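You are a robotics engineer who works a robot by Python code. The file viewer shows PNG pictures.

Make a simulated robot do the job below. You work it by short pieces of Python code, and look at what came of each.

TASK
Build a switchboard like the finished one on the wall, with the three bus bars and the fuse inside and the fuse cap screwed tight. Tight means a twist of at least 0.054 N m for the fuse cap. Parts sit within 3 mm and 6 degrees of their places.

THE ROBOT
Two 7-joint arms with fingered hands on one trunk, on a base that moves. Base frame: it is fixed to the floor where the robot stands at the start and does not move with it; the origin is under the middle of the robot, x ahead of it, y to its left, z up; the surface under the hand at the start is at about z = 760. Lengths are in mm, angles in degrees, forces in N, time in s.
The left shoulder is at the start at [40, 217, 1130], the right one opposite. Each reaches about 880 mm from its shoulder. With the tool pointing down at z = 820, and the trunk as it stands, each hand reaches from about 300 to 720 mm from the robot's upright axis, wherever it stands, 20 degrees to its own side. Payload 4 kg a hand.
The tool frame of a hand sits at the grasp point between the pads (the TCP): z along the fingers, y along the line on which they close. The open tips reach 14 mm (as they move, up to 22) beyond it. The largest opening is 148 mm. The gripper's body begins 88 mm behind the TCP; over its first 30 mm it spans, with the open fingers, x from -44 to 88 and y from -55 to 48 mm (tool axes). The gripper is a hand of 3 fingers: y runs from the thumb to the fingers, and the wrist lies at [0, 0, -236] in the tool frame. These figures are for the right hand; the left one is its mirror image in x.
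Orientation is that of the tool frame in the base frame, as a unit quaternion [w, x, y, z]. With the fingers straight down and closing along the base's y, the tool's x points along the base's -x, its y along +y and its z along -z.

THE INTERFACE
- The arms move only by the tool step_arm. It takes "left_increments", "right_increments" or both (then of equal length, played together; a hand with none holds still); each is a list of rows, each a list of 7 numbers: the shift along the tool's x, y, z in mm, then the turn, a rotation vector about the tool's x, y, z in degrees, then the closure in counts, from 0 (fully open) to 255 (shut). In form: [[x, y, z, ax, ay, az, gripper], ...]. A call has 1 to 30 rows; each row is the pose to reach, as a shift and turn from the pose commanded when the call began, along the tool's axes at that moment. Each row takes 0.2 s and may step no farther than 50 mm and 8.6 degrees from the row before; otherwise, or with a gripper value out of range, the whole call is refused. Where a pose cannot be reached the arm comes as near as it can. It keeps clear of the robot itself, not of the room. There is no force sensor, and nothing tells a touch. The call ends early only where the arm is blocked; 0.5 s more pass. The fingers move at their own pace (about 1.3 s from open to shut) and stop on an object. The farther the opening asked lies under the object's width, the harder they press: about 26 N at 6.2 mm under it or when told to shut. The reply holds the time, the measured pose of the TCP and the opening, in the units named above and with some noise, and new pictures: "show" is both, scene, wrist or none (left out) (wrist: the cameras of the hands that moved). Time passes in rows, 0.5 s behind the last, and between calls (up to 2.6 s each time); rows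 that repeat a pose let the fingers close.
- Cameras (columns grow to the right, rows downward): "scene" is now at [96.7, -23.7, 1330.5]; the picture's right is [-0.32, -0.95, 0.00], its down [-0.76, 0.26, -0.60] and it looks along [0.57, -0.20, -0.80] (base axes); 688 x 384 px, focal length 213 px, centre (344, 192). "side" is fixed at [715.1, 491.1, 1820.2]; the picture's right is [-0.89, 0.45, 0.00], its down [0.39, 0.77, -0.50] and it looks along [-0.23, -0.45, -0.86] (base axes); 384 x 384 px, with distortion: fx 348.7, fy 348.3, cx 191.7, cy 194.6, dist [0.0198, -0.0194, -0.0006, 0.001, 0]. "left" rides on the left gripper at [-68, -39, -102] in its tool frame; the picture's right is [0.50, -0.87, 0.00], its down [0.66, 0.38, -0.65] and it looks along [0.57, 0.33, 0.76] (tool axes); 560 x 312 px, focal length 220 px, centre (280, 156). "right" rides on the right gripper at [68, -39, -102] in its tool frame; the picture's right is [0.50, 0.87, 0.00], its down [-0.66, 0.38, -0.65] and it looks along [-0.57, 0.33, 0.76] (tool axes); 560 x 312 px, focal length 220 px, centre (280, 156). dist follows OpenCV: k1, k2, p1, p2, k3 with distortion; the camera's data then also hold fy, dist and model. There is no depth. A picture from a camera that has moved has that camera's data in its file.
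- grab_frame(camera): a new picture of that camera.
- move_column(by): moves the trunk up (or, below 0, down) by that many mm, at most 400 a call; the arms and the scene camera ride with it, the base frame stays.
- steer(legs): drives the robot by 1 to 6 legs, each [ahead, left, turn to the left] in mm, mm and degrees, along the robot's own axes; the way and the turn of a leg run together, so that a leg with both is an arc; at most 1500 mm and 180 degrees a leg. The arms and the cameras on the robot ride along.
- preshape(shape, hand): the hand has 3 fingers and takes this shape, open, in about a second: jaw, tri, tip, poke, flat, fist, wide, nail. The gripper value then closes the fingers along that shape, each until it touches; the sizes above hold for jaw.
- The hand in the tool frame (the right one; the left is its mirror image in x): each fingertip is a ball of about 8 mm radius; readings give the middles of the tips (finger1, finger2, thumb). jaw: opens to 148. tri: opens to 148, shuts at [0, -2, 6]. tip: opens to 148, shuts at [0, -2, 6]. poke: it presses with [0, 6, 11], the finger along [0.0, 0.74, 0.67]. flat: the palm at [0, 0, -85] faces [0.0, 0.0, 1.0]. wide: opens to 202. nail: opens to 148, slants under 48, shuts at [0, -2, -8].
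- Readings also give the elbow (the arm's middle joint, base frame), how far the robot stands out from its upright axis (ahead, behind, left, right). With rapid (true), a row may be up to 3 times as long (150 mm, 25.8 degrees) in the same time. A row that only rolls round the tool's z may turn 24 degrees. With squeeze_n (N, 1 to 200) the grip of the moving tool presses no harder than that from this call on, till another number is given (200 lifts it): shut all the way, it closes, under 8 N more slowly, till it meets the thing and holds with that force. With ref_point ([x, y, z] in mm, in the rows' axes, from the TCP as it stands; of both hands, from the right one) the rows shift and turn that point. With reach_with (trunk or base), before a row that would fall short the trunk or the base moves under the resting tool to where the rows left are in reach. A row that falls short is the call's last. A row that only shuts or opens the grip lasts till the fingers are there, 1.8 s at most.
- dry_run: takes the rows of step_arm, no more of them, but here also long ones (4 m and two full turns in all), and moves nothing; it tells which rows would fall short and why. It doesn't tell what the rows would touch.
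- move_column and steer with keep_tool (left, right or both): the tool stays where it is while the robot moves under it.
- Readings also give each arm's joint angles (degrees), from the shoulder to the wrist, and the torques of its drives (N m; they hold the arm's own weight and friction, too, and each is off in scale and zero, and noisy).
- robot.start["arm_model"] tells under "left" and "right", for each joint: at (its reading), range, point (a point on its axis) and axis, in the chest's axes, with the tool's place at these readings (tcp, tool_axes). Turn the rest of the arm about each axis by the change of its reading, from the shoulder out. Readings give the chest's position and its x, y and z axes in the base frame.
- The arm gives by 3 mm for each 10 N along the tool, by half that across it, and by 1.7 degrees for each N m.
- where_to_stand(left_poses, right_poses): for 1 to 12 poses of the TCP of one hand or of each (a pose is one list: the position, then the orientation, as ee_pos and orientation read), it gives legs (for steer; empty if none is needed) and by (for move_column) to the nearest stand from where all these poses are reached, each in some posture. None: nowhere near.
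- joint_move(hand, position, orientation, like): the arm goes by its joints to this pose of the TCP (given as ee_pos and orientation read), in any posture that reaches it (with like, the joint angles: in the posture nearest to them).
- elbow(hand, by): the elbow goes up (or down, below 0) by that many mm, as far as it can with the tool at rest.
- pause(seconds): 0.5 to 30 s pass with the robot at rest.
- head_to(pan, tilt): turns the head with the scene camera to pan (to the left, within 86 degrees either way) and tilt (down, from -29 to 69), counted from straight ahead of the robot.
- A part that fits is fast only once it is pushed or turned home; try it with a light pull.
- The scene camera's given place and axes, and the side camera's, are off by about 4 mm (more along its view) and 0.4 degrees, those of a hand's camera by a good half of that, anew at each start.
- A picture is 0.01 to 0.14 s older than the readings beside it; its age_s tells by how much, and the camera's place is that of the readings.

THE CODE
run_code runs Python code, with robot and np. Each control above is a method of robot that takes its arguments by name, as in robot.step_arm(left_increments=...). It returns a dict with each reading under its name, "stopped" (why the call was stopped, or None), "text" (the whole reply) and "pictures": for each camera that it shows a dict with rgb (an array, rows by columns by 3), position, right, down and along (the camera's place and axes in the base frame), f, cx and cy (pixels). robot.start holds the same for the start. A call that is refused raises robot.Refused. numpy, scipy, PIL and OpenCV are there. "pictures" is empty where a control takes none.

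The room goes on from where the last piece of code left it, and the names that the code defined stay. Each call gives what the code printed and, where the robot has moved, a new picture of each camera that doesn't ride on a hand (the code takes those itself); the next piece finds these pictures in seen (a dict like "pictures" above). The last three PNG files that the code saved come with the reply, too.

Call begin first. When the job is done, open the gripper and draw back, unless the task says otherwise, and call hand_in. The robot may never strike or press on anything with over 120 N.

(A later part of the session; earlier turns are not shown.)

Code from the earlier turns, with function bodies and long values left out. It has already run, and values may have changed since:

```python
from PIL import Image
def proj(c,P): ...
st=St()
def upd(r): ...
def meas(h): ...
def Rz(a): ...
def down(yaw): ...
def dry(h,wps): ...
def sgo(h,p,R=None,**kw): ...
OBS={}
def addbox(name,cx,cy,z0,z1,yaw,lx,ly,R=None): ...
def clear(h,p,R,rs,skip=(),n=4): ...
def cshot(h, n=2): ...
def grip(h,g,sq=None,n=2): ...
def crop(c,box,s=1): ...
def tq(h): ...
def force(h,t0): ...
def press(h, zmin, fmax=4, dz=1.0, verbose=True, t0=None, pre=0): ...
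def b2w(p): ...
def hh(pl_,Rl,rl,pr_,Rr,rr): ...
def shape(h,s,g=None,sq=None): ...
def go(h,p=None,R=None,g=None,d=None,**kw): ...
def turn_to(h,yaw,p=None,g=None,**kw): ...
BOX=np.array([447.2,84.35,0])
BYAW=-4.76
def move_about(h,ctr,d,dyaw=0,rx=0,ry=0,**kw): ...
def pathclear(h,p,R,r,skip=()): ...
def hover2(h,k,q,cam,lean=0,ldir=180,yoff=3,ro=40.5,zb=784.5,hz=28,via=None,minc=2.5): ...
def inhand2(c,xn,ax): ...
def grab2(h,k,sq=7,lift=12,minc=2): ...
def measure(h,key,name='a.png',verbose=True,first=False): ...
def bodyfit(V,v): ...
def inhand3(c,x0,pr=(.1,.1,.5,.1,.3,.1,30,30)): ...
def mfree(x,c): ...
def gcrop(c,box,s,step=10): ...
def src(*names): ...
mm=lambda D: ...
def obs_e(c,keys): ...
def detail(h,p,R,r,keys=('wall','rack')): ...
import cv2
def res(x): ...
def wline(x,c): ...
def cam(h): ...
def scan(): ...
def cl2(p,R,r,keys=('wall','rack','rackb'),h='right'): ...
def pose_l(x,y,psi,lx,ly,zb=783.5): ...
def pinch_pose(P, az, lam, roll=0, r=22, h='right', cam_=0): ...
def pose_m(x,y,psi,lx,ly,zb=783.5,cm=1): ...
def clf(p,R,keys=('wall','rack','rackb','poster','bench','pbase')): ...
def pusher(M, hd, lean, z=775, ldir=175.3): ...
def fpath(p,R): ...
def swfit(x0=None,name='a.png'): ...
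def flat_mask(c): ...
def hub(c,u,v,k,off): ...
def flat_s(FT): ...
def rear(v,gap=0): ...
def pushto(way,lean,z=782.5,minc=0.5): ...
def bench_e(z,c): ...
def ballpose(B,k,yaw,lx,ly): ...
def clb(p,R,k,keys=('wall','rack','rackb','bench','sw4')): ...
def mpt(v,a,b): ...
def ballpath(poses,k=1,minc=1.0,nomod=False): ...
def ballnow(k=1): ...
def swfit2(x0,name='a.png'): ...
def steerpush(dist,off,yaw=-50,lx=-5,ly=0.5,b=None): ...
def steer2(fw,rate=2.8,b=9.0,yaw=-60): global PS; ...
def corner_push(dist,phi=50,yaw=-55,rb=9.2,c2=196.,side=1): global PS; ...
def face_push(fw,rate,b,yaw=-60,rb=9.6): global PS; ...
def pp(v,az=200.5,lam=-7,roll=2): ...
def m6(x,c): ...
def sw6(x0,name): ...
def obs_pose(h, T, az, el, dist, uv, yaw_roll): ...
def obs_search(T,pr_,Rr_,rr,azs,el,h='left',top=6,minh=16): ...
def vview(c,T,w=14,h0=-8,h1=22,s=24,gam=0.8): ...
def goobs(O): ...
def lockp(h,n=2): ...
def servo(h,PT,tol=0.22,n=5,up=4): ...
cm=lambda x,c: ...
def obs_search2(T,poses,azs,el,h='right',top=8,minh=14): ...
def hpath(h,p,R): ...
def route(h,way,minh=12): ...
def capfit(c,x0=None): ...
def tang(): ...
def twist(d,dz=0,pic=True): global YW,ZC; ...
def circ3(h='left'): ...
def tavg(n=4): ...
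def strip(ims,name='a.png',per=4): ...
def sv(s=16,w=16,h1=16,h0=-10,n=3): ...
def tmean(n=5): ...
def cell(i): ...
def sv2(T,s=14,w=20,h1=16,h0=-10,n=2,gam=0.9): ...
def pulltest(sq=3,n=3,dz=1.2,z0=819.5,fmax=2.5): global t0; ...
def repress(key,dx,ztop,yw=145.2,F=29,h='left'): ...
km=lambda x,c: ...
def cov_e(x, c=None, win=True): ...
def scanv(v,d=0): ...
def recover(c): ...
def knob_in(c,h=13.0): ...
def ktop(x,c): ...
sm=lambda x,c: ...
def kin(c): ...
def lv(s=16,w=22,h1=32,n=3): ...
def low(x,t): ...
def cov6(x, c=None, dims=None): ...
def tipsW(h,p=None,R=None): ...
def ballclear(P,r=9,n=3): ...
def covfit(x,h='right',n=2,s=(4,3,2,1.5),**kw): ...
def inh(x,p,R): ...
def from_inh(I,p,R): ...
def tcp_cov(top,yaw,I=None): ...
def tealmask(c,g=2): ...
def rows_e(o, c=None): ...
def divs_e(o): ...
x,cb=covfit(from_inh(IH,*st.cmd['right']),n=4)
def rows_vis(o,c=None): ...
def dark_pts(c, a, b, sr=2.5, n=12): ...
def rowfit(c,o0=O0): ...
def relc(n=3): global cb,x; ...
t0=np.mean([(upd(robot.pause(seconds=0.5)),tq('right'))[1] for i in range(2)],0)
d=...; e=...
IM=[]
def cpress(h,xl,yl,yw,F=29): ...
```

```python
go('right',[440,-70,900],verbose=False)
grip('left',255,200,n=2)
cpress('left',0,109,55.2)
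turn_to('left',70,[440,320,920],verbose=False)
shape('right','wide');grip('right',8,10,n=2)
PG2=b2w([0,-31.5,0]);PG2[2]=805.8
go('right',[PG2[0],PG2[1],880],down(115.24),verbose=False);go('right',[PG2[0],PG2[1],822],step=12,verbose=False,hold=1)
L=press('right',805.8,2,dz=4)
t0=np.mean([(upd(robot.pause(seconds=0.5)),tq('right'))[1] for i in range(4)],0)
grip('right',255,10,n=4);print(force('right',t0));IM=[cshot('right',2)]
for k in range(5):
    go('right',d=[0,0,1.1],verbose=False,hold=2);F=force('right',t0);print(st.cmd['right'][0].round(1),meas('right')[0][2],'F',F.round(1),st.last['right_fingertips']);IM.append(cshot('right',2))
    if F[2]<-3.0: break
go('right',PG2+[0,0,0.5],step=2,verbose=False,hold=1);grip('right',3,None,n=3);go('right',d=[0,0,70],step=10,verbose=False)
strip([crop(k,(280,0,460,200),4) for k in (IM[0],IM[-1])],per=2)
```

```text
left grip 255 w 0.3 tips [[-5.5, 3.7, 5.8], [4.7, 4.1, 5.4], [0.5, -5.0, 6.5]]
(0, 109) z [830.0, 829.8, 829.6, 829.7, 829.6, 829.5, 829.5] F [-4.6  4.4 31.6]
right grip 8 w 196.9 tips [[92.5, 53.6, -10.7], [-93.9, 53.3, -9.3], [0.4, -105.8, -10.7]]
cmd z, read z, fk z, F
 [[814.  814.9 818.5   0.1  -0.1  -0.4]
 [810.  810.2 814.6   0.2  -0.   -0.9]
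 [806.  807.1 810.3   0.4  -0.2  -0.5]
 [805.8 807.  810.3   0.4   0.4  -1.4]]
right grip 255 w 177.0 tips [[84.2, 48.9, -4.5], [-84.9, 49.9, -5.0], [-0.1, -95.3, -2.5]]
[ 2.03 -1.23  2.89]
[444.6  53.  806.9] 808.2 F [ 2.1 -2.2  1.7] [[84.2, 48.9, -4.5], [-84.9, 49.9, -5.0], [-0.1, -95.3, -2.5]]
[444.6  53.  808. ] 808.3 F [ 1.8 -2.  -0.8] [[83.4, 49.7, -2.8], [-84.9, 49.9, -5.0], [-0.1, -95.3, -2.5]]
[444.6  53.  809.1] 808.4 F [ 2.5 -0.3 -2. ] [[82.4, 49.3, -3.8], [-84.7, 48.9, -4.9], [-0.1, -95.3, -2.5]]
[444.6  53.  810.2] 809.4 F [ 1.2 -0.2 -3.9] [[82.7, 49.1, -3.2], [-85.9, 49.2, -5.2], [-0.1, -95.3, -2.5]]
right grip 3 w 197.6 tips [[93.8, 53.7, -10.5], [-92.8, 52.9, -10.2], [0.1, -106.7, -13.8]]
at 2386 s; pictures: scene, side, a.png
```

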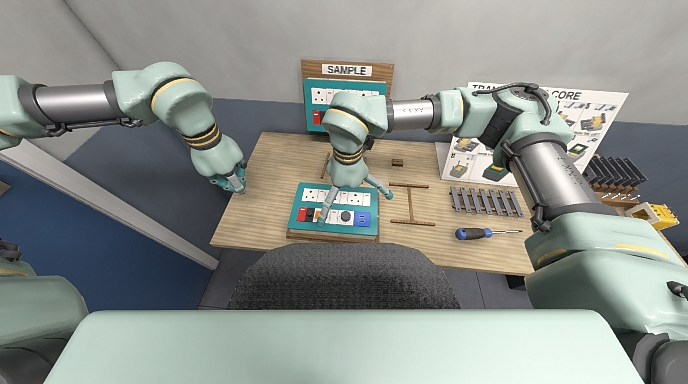

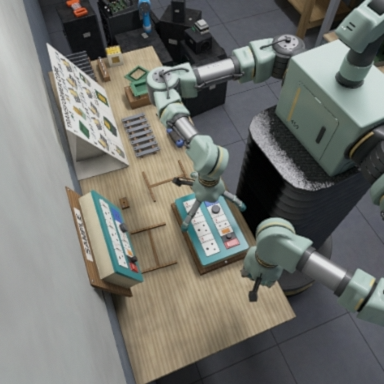

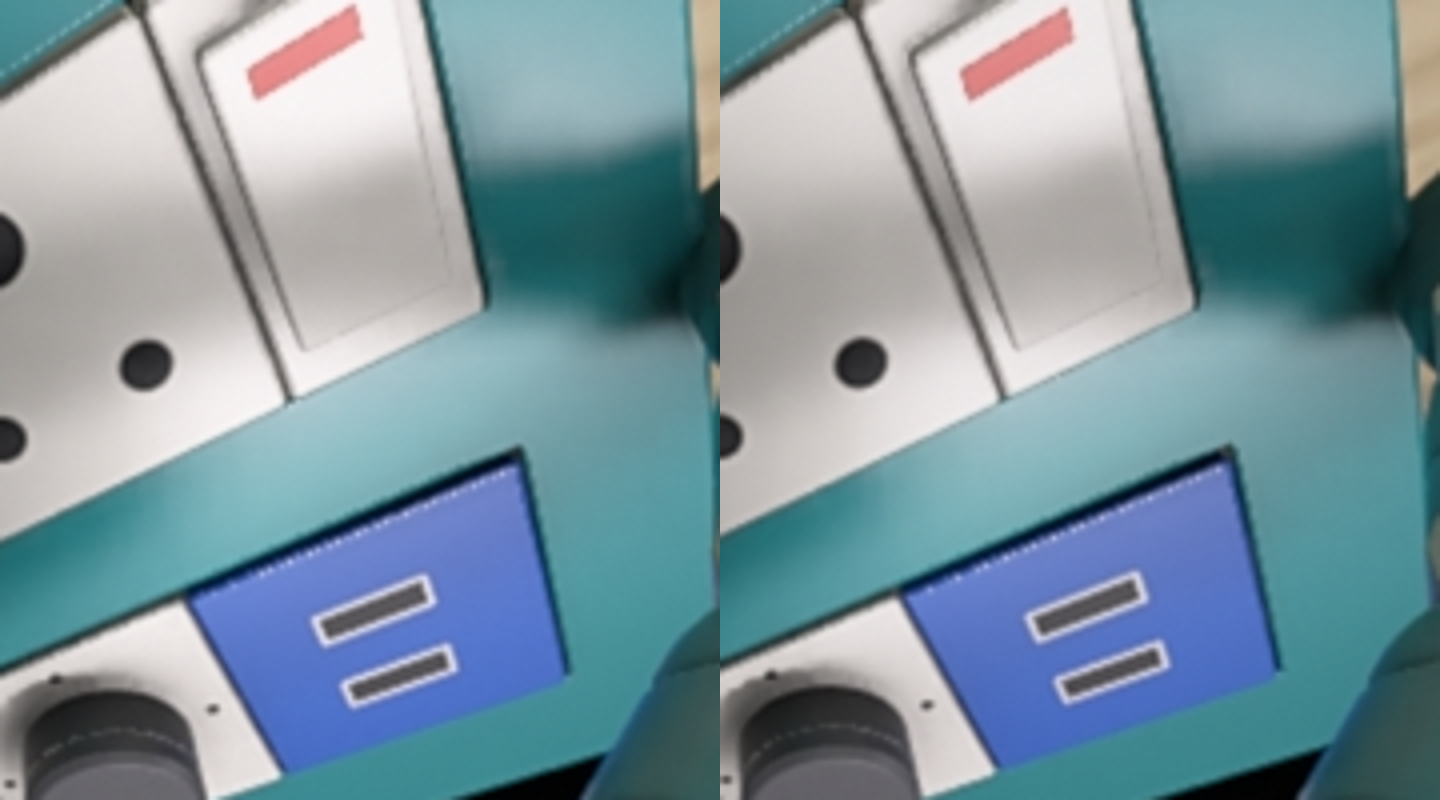

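```python
go('right',[444,30,890],down(115.2),verbose=False)
shape('right','tip');grip('right',255,200,n=3)
cpress('right',0,20,115.2,27);cpress('right',-64,-109,115.2,27);cpress('right',64,-109,115.2,27)
go('right',[450,-120,920],verbose=False)
cpress('left',64,109,85,27);cpress('left',-64,109,85,27)
go('left',[440,300,920],verbose=False)
```

```text
right grip 255 w 0.0 tips [[5.6, 2.2, 6.8], [-7.5, 4.2, 7.8], [0.0, -8.6, 7.7]]
(0, 20) z [829.2, 829.1, 828.9, 828.9, 828.8, 828.9] F [-2.9 -5.  27.8]
(-64, -109) z [830.0, 829.8, 829.7, 829.5, 829.2, 829.1] F [-2.7 -4.5 31.5]
(64, -109) z [830.6, 830.4, 830.2, 830.2, 829.2, 829.2, 829.1] F [-4.3 -4.6 30.3]
(64, 109) z [829.8, 829.7, 829.5, 829.3, 829.5, 829.5, 829.4] F [-4.1  5.7 29.3]
(-64, 109) z [829.8, 829.4, 829.0, 828.8, 828.7, 828.6] F [-2.6  4.5 28.6]
at 2432 s; pictures: scene, side
```

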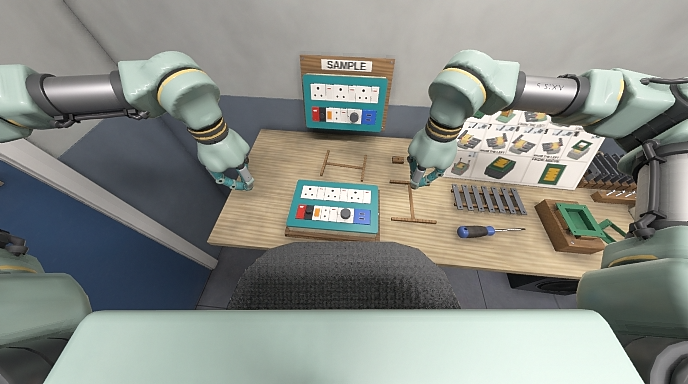

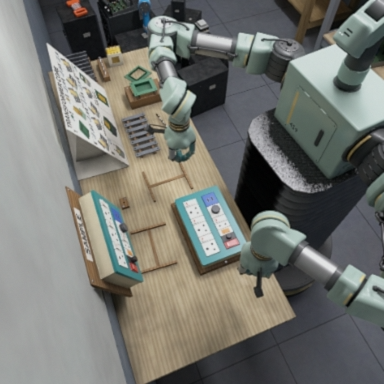

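```python
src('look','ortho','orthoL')
grip('right',0,200,n=3)
turn_to('right',145.2,[450,84,905],verbose=False);go('right',hold=2,verbose=False)
FB=cshot('right',4)
Image.fromarray(FB['rgb']).resize((1400,780),Image.BICUBIC).save('a.png')
```

```text
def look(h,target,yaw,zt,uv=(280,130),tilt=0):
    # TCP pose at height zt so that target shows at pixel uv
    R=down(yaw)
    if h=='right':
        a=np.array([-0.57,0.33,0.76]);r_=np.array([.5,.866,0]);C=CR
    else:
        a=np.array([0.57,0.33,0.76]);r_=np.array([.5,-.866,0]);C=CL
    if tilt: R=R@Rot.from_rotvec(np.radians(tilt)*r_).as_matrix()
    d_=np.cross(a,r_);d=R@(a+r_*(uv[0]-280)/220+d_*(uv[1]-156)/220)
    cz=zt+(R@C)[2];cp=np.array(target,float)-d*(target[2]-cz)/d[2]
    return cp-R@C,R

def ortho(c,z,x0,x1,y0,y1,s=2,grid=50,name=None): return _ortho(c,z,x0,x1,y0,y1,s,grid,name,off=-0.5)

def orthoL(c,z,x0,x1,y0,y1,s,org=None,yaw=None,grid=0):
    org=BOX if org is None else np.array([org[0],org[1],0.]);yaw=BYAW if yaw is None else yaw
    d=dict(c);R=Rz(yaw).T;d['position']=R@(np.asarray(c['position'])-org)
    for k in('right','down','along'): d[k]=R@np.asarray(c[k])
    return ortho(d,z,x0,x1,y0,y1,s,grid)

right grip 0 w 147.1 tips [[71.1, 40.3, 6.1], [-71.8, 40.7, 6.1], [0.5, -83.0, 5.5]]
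at 2436 s; pictures: scene, side, a.png
```

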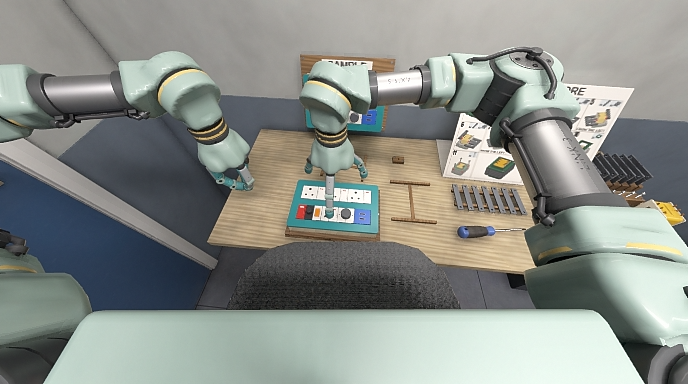

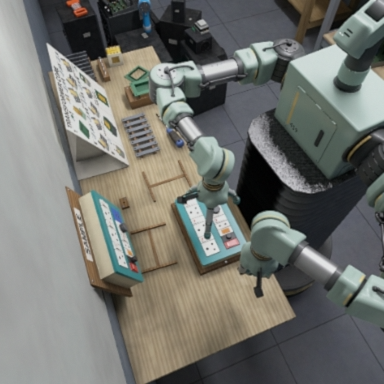

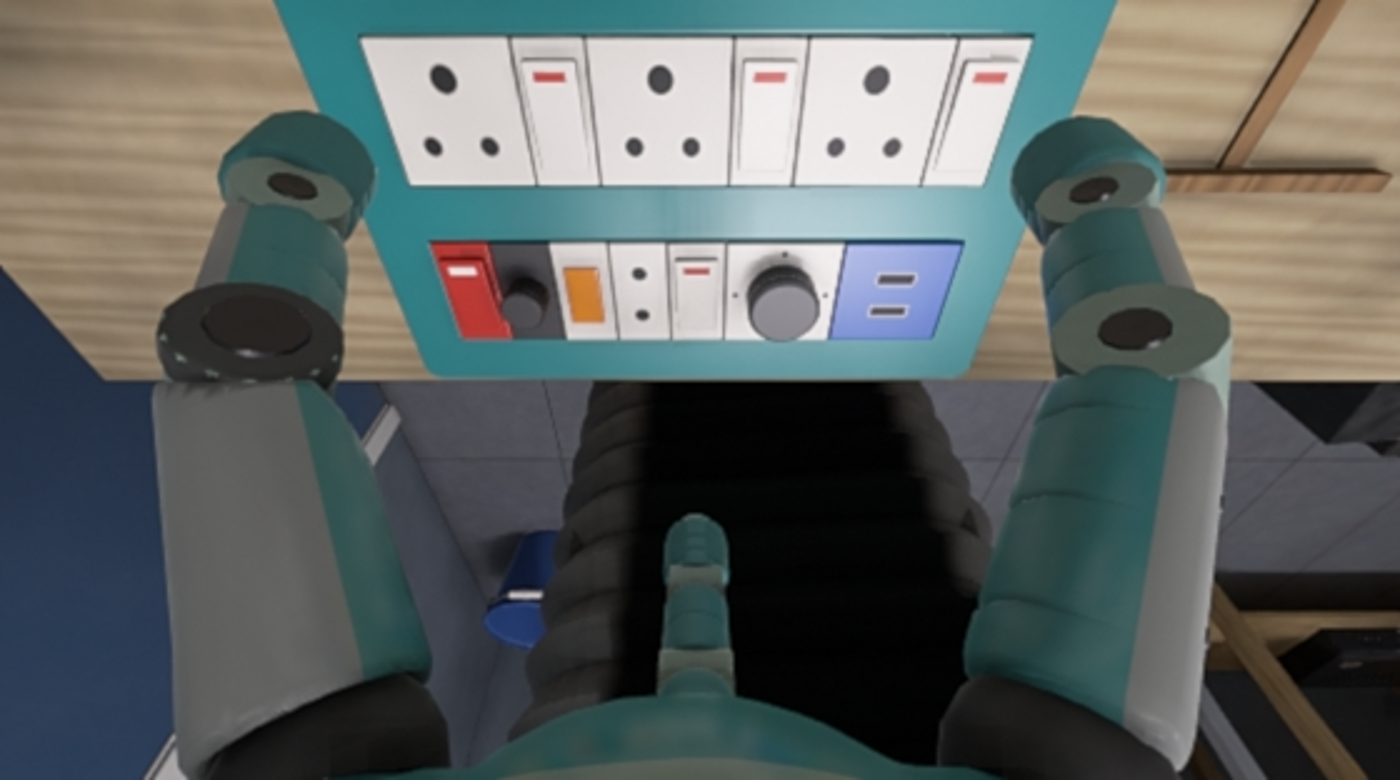

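```python
go('right',[430,-150,950],verbose=False)
cS,RS,hS=OBS['sample'];TS=cS-RS[:,0]*hS[0];print(TS)
best=[]
for el in (18,28,38):
  for dist in (190,210,230):
    for uv in ((280,70),(280,100)):
      for roll in (-30,0,30):
        p,R=obs_pose('left',TS,175.3,el,dist,uv,roll);cl=clear('left',p,R,82,n=1)[0];h_=hh(p,R,82,*st.cmd['right'],82)
        if cl[0]>25 and h_>20: best.append((dist,el,uv,roll,cl,round(h_),round(np.degrees(np.arccos(-R[2,2]))),p.round(),'every row' in dry('left',[(p,R)])))
for b in best: print(b)
```

```text
[721.54  62.94 949.64]
(190, 18, (280, 70), -30, (33.1, 'sample'), 50, 55, array([ 666.,   48., 1003.]), True)
(190, 18, (280, 70), 0, (42.7, 'sample'), 105, 52, array([ 670.,   68., 1008.]), False)
(190, 18, (280, 70), 30, (32.8, 'sample'), 143, 55, array([ 670.,   87., 1003.]), False)
(210, 18, (280, 70), -30, (51.1, 'sample'), 46, 55, array([ 648.,   49., 1010.]), True)
(210, 18, (280, 70), 0, (58.1, 'sample'), 103, 52, array([ 651.,   69., 1014.]), False)
(210, 18, (280, 70), 30, (50.9, 'sample'), 142, 55, array([ 651.,   89., 1009.]), False)
(210, 18, (280, 100), -30, (34.2, 'sample'), 42, 50, array([648.,  57., 996.]), True)
(210, 18, (280, 100), 0, (37.2, 'sample'), 104, 45, array([650.,  69., 999.]), True)
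(210, 18, (280, 100), 30, (34.1, 'sample'), 143, 50, array([650.,  81., 995.]), False)
(230, 18, (280, 70), -30, (70.0, 'sample'), 45, 55, array([ 629.,   51., 1016.]), True)
(230, 18, (280, 70), 0, (75.5, 'sample'), 102, 52, array([ 632.,   71., 1021.]), False)
(230, 18, (280, 70), 30, (69.9, 'sample'), 142, 55, array([ 632.,   91., 1015.]), False)
(230, 18, (280, 100), -30, (54.1, 'sample'), 38, 50, array([ 629.,   59., 1002.]), True)
(230, 18, (280, 100), 0, (56.2, 'sample'), 101, 45, array([ 631.,   71., 1005.]), True)
(230, 18, (280, 100), 30, (54.1, 'sample'), 143, 50, array([ 631.,   83., 1002.]), False)
(190, 28, (280, 70), 0, (35.5, 'sample'), 112, 42, array([ 681.,   67., 1016.]), True)
(210, 28, (280, 70), -30, (39.2, 'sample'), 47, 46, array([ 659.,   49., 1021.]), True)
(210, 28, (280, 70), 0, (48.1, 'sample'), 107, 42, array([ 663.,   68., 1026.]), True)
(210, 28, (280, 70), 30, (39.0, 'sample'), 154, 46, array([ 662.,   88., 1021.]), False)
(210, 28, (280, 100), 0, (25.6, 'sample'), 112, 35, array([ 659.,   68., 1010.]), True)
(230, 28, (280, 70), -30, (57.5, 'sample'), 44, 46, array([ 641.,   50., 1031.]), True)
(230, 28, (280, 70), 0, (64.1, 'sample'), 105, 42, array([ 645.,   70., 1035.]), True)
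(230, 28, (280, 70), 30, (57.3, 'sample'), 154, 46, array([ 644.,   90., 1030.]), False)
(230, 28, (280, 100), -30, (40.7, 'sample'), 42, 40, array([ 639.,   58., 1017.]), True)
(230, 28, (280, 100), 0, (43.6, 'sample'), 109, 35, array([ 642.,   70., 1020.]), True)
(230, 28, (280, 100), 30, (40.6, 'sample'), 155, 40, array([ 641.,   82., 1017.]), True)
(190, 38, (280, 70), 0, (33.6, 'sample'), 131, 32, array([ 693.,   66., 1023.]), True)
(210, 38, (280, 70), -30, (30.5, 'sample'), 67, 36, array([ 672.,   47., 1031.]), True)
(210, 38, (280, 70), 0, (42.0, 'sample'), 126, 32, array([ 677.,   67., 1035.]), True)
(210, 38, (280, 70), 30, (30.1, 'sample'), 171, 36, array([ 675.,   87., 1031.]), True)
(230, 38, (280, 70), -30, (46.9, 'sample'), 63, 36, array([ 657.,   49., 1043.]), True)
(230, 38, (280, 70), 0, (55.5, 'sample'), 123, 32, array([ 661.,   68., 1047.]), True)
(230, 38, (280, 70), 30, (46.6, 'sample'), 172, 36, array([ 660.,   88., 1043.]), True)
(230, 38, (280, 100), -30, (28.3, 'sample'), 65, 31, array([ 652.,   57., 1030.]), True)
(230, 38, (280, 100), 0, (33.2, 'sample'), 130, 25, array([ 655.,   69., 1033.]), True)
(230, 38, (280, 100), 30, (28.2, 'sample'), 169, 31, array([ 654.,   81., 1030.]), True)
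at 2438 s; pictures: scene, side
```

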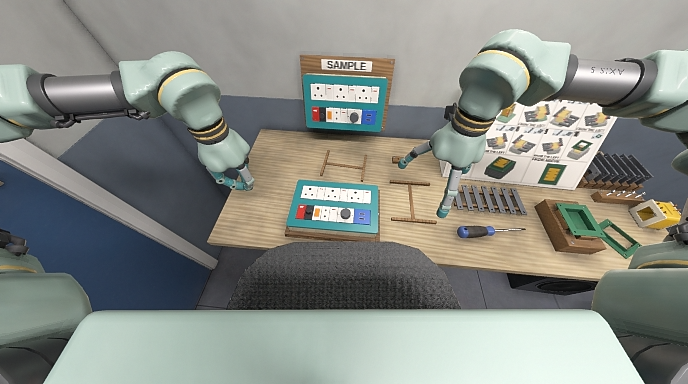

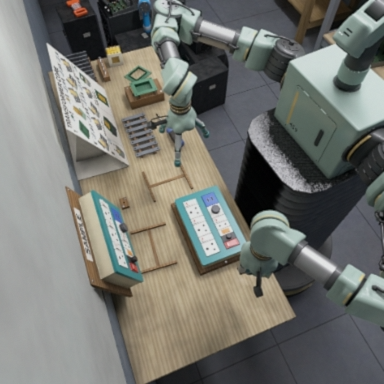

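```python
cand=[]
def scan2(v,name,d=0):
    if isinstance(v,dict) and 'rgb' in v and 'position' in v and 'along' in v:
        z=(TS-np.asarray(v['position']))@np.asarray(v['along'])
        if z>50:
            uv=proj(v,TS);h,w=v['rgb'].shape[:2]
            if 40<uv[0]<w-40 and 30<uv[1]<h-30: cand.append((round(float(z/v['f']),2),name,v))
    elif isinstance(v,(list,tuple)) and d<2 and len(v)<200:
        for i,k in enumerate(v): scan2(k,name+'[%d]'%i,d+1)
    elif isinstance(v,dict) and d<2 and len(v)<60:
        for i,k in v.items(): scan2(k,name+'[%s]'%(i,),d+1)
for n,v in list(globals().items()):
    if n not in('found','cand'): scan2(v,n)
cand.sort(key=lambda t:t[0]);print([c[:2] for c in cand[:8]])
if cand: Image.fromarray(cand[0][2]['rgb']).resize((1400,780),Image.BICUBIC).save('a.png')
```

```text
[(0.88, 'SV[1]'), (0.91, 'SV[0]'), (1.91, 'pr'), (2.71, 'seen[side]'), (2.71, 'D0'), (2.71, 'sd'), (2.71, 'Sd'), (2.71, 'D_')]
at 2438 s; pictures: a.png
```

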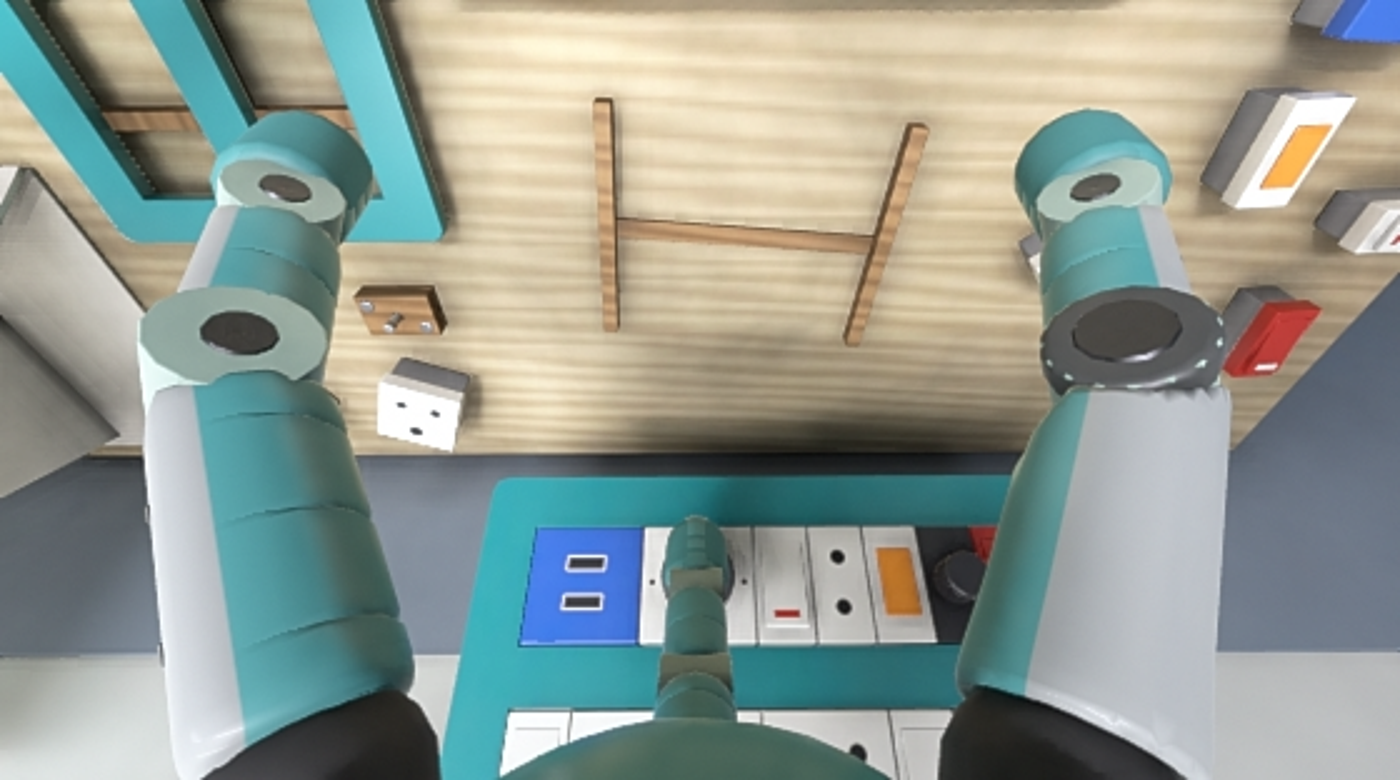

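```python
go('right',[400,-260,960],verbose=False)
turn_to('left',205,[480,220,1000],verbose=False);grip('left',0,200,n=3)
pS,RS_=obs_pose('left',TS,175.3,28,230,(280,70),0)
for p,R in((np.array([560,110,1035.]),RS_),(pS,RS_)):
    print(pathclear('left',p,R,82));assert pathclear('left',p,R,82)[0]>40;assert sgo('left',p,R,verbose=False,step=20,hold=2) is not None
FS_=cshot('left',4)
def planeview(c,ctr,ex,ey,w=128,h=82,s=5):
    a=(np.arange(int(2*w*s))+.5)/s-w;b=h-(np.arange(int(2*h*s))+.5)/s
    P=ctr+a[None,:,None]*ex+b[:,None,None]*ey;uv=(proj(c,P)-0.5).astype(np.float32)
    return Image.fromarray(cv2.remap(c['rgb'],uv[...,0],uv[...,1],cv2.INTER_CUBIC))
strip([planeview(FS_,TS+RS[:,0]*2,-RS[:,1],RS[:,2]),planeview(FB,np.r_[BOX[:2],814.3],Rz(BYAW)@[0,-1,0],Rz(BYAW)@[1,0,0])],per=1)
go('left',[560,110,1035],verbose=False,step=20);go('left',[460,280,980],down(205),verbose=False)
```

```text
left grip 0 w 147.5 tips [[-70.6, 41.6, 5.6], [70.9, 41.6, 6.2], [-0.1, -83.3, 5.6]]
(131.4, 'sample')
(64.1, 'sample')
at 2453 s; pictures: scene, side, a.png
```

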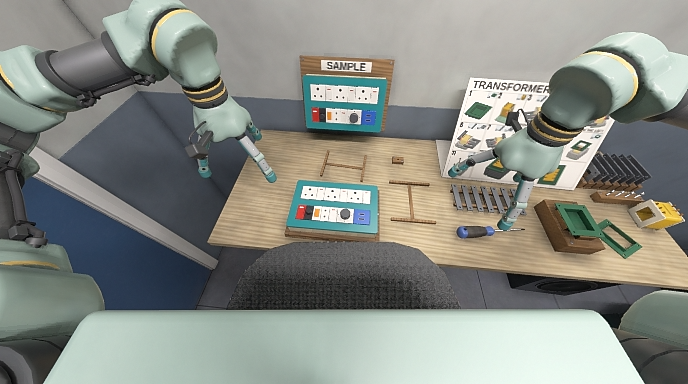

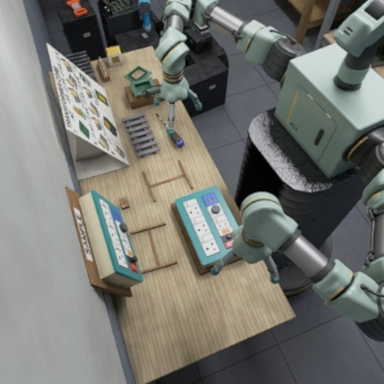

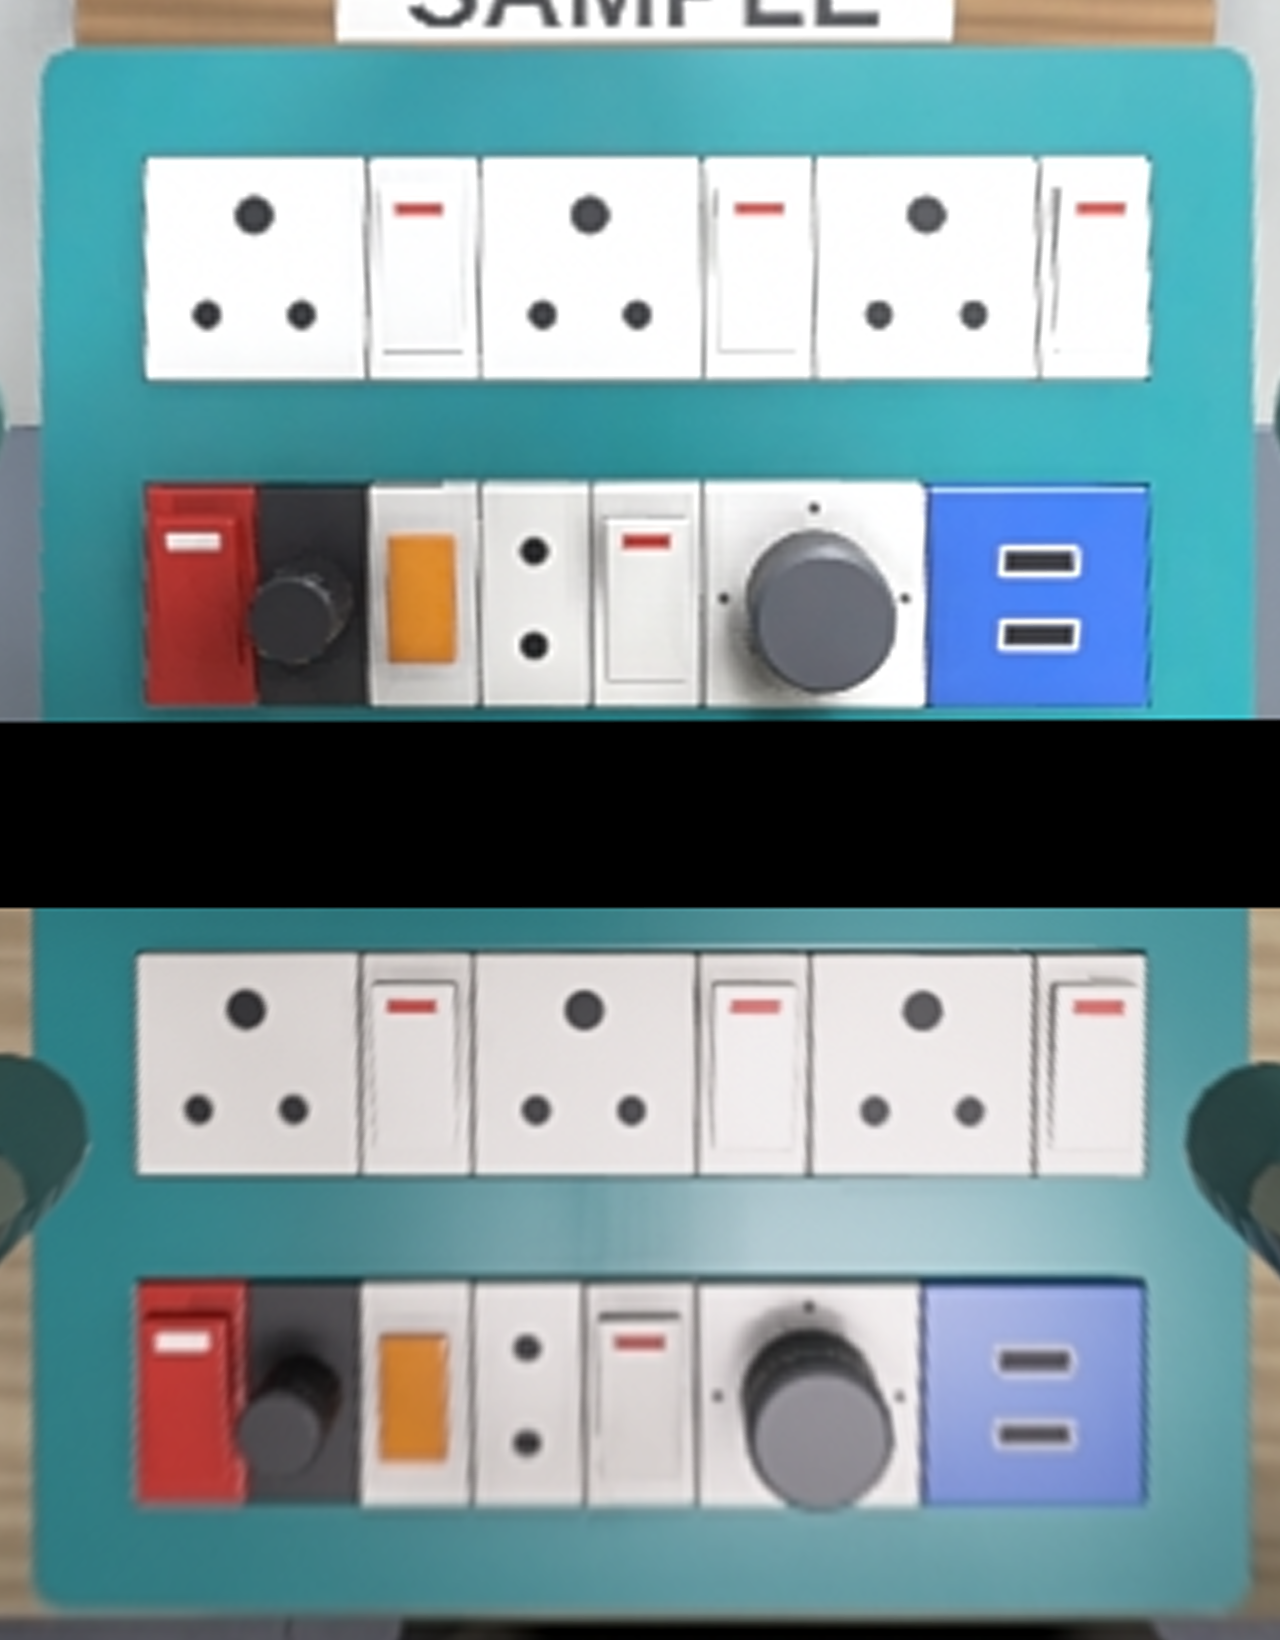

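```python
turn_to('left',120,[380,330,980],verbose=False)
go('right',[340,-300,980],verbose=False)
sd=robot.grab_frame(camera='side')['pictures']['side'];A0=robot.start['pictures']['side']['rgb'];B0=sd['rgb']
strip([Image.fromarray(k[30:320,35:275]).resize((840,1015),Image.BICUBIC) for k in (A0,B0)],'a.png',2)
sc=robot.grab_frame(camera='scene')['pictures']['scene'];Image.fromarray(sc['rgb'][40:300,200:688]).resize((1464,780),Image.BICUBIC).save('b.png')
print(st.last['left_grip_width'],st.last['right_grip_width'])
```

```text
147.5 147.1
at 2457 s; pictures: scene, side, a.png, b.png
```

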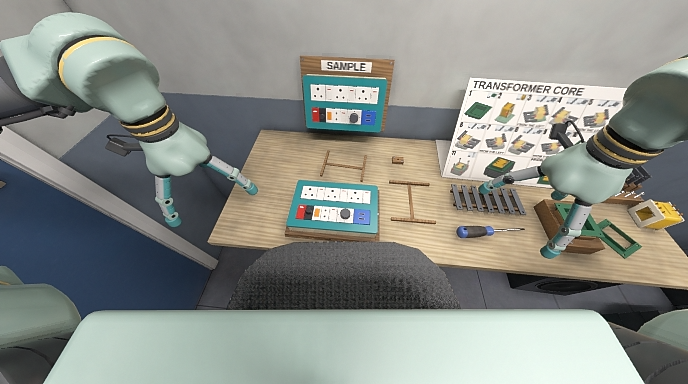

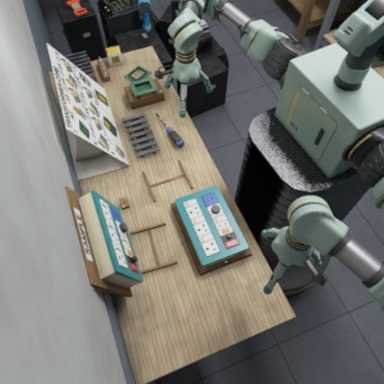

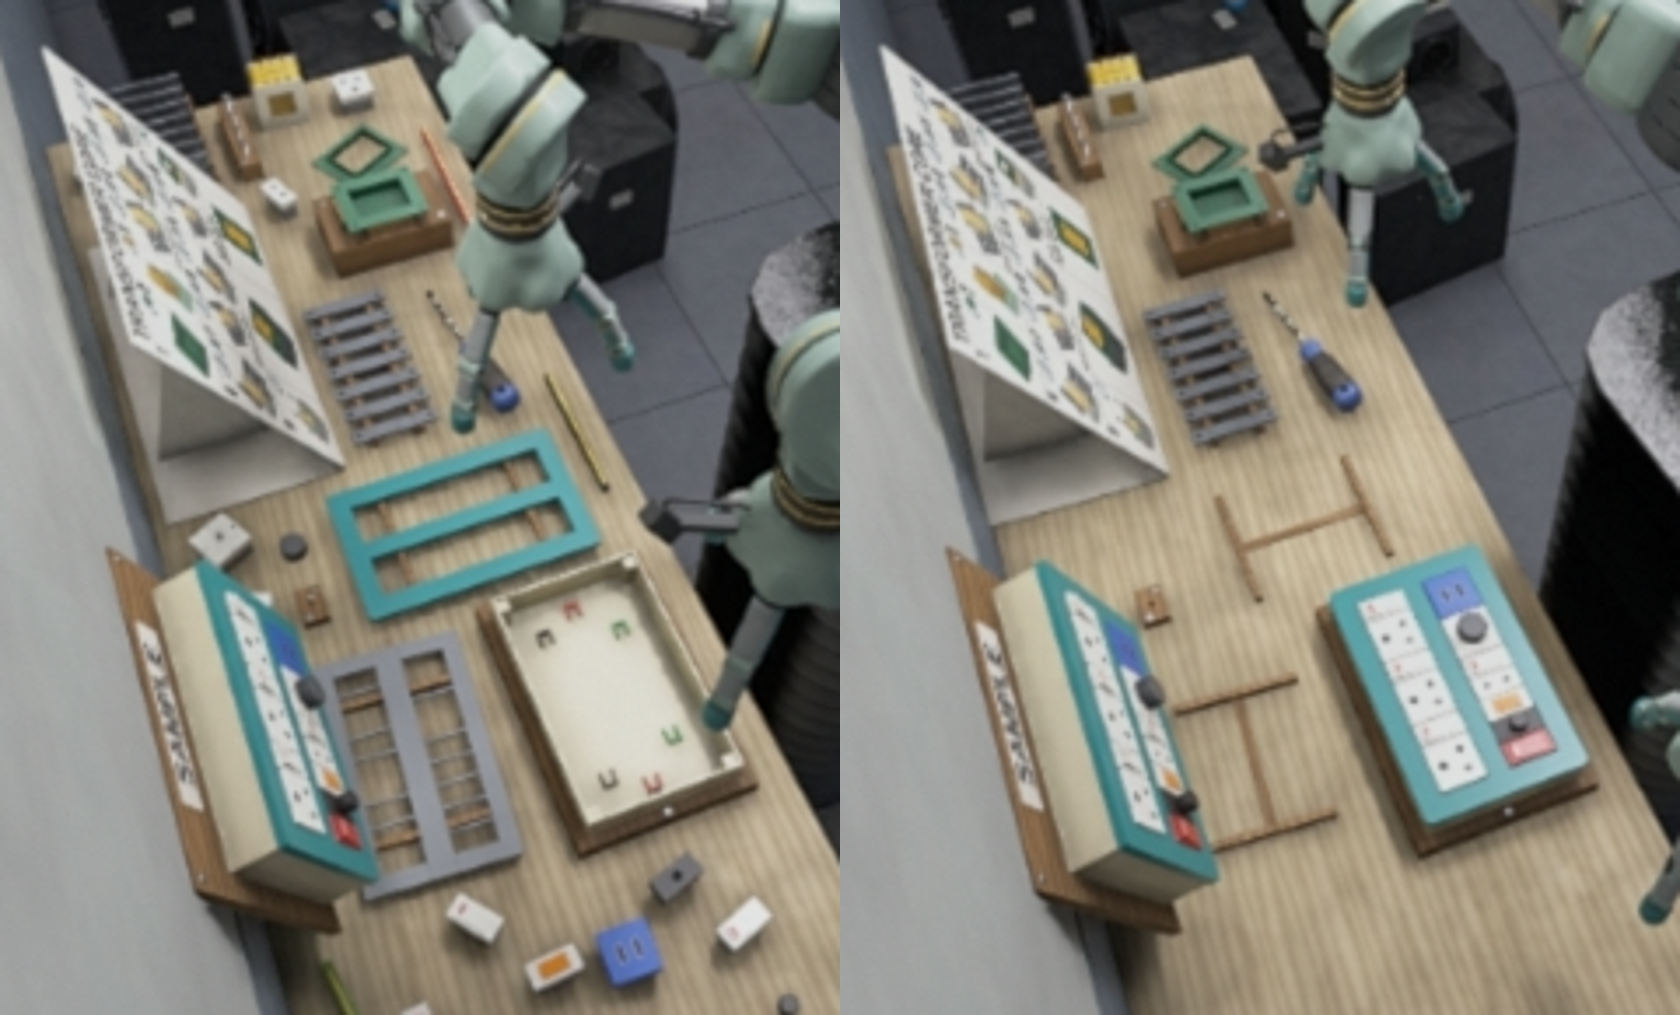

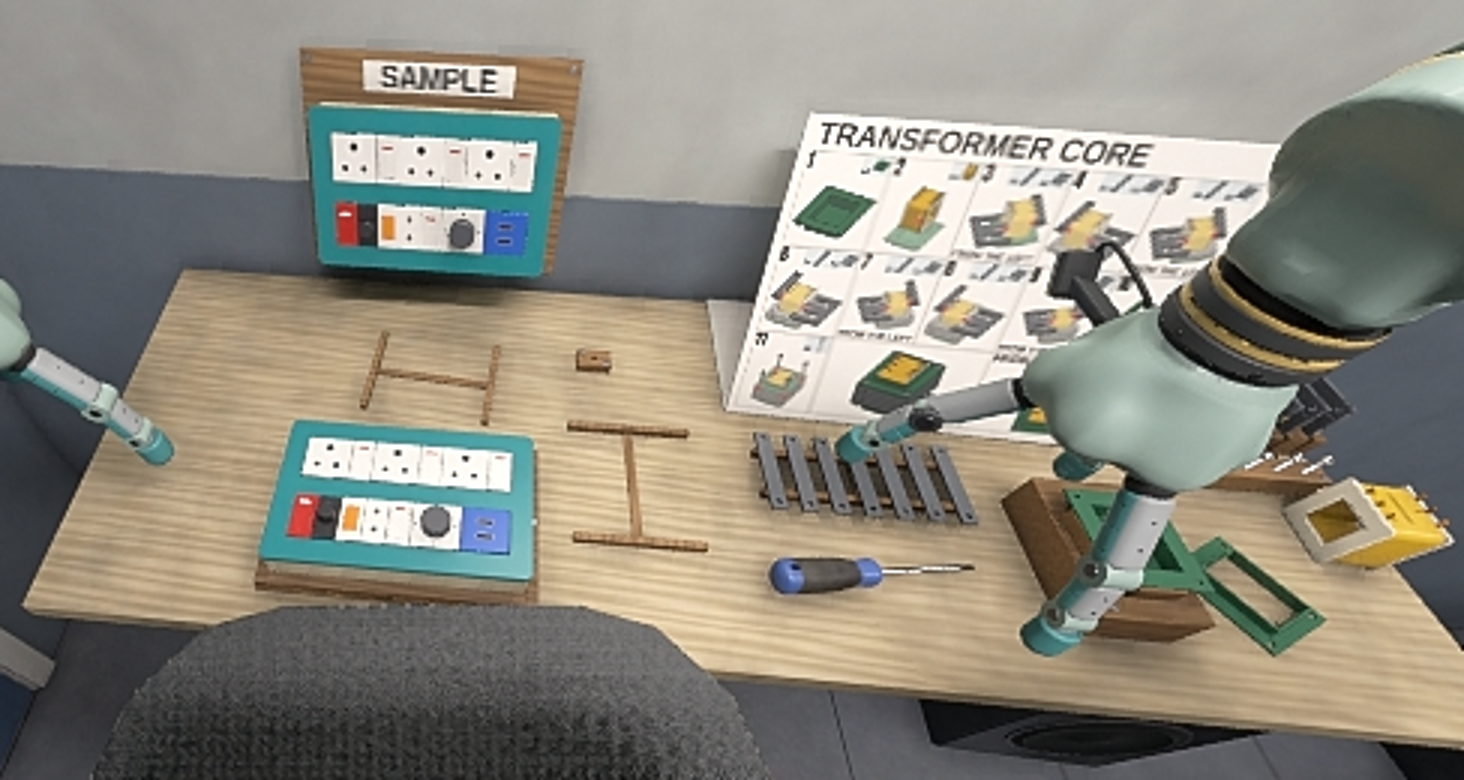

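Request:
hand_in()

```text
Handed in.
```

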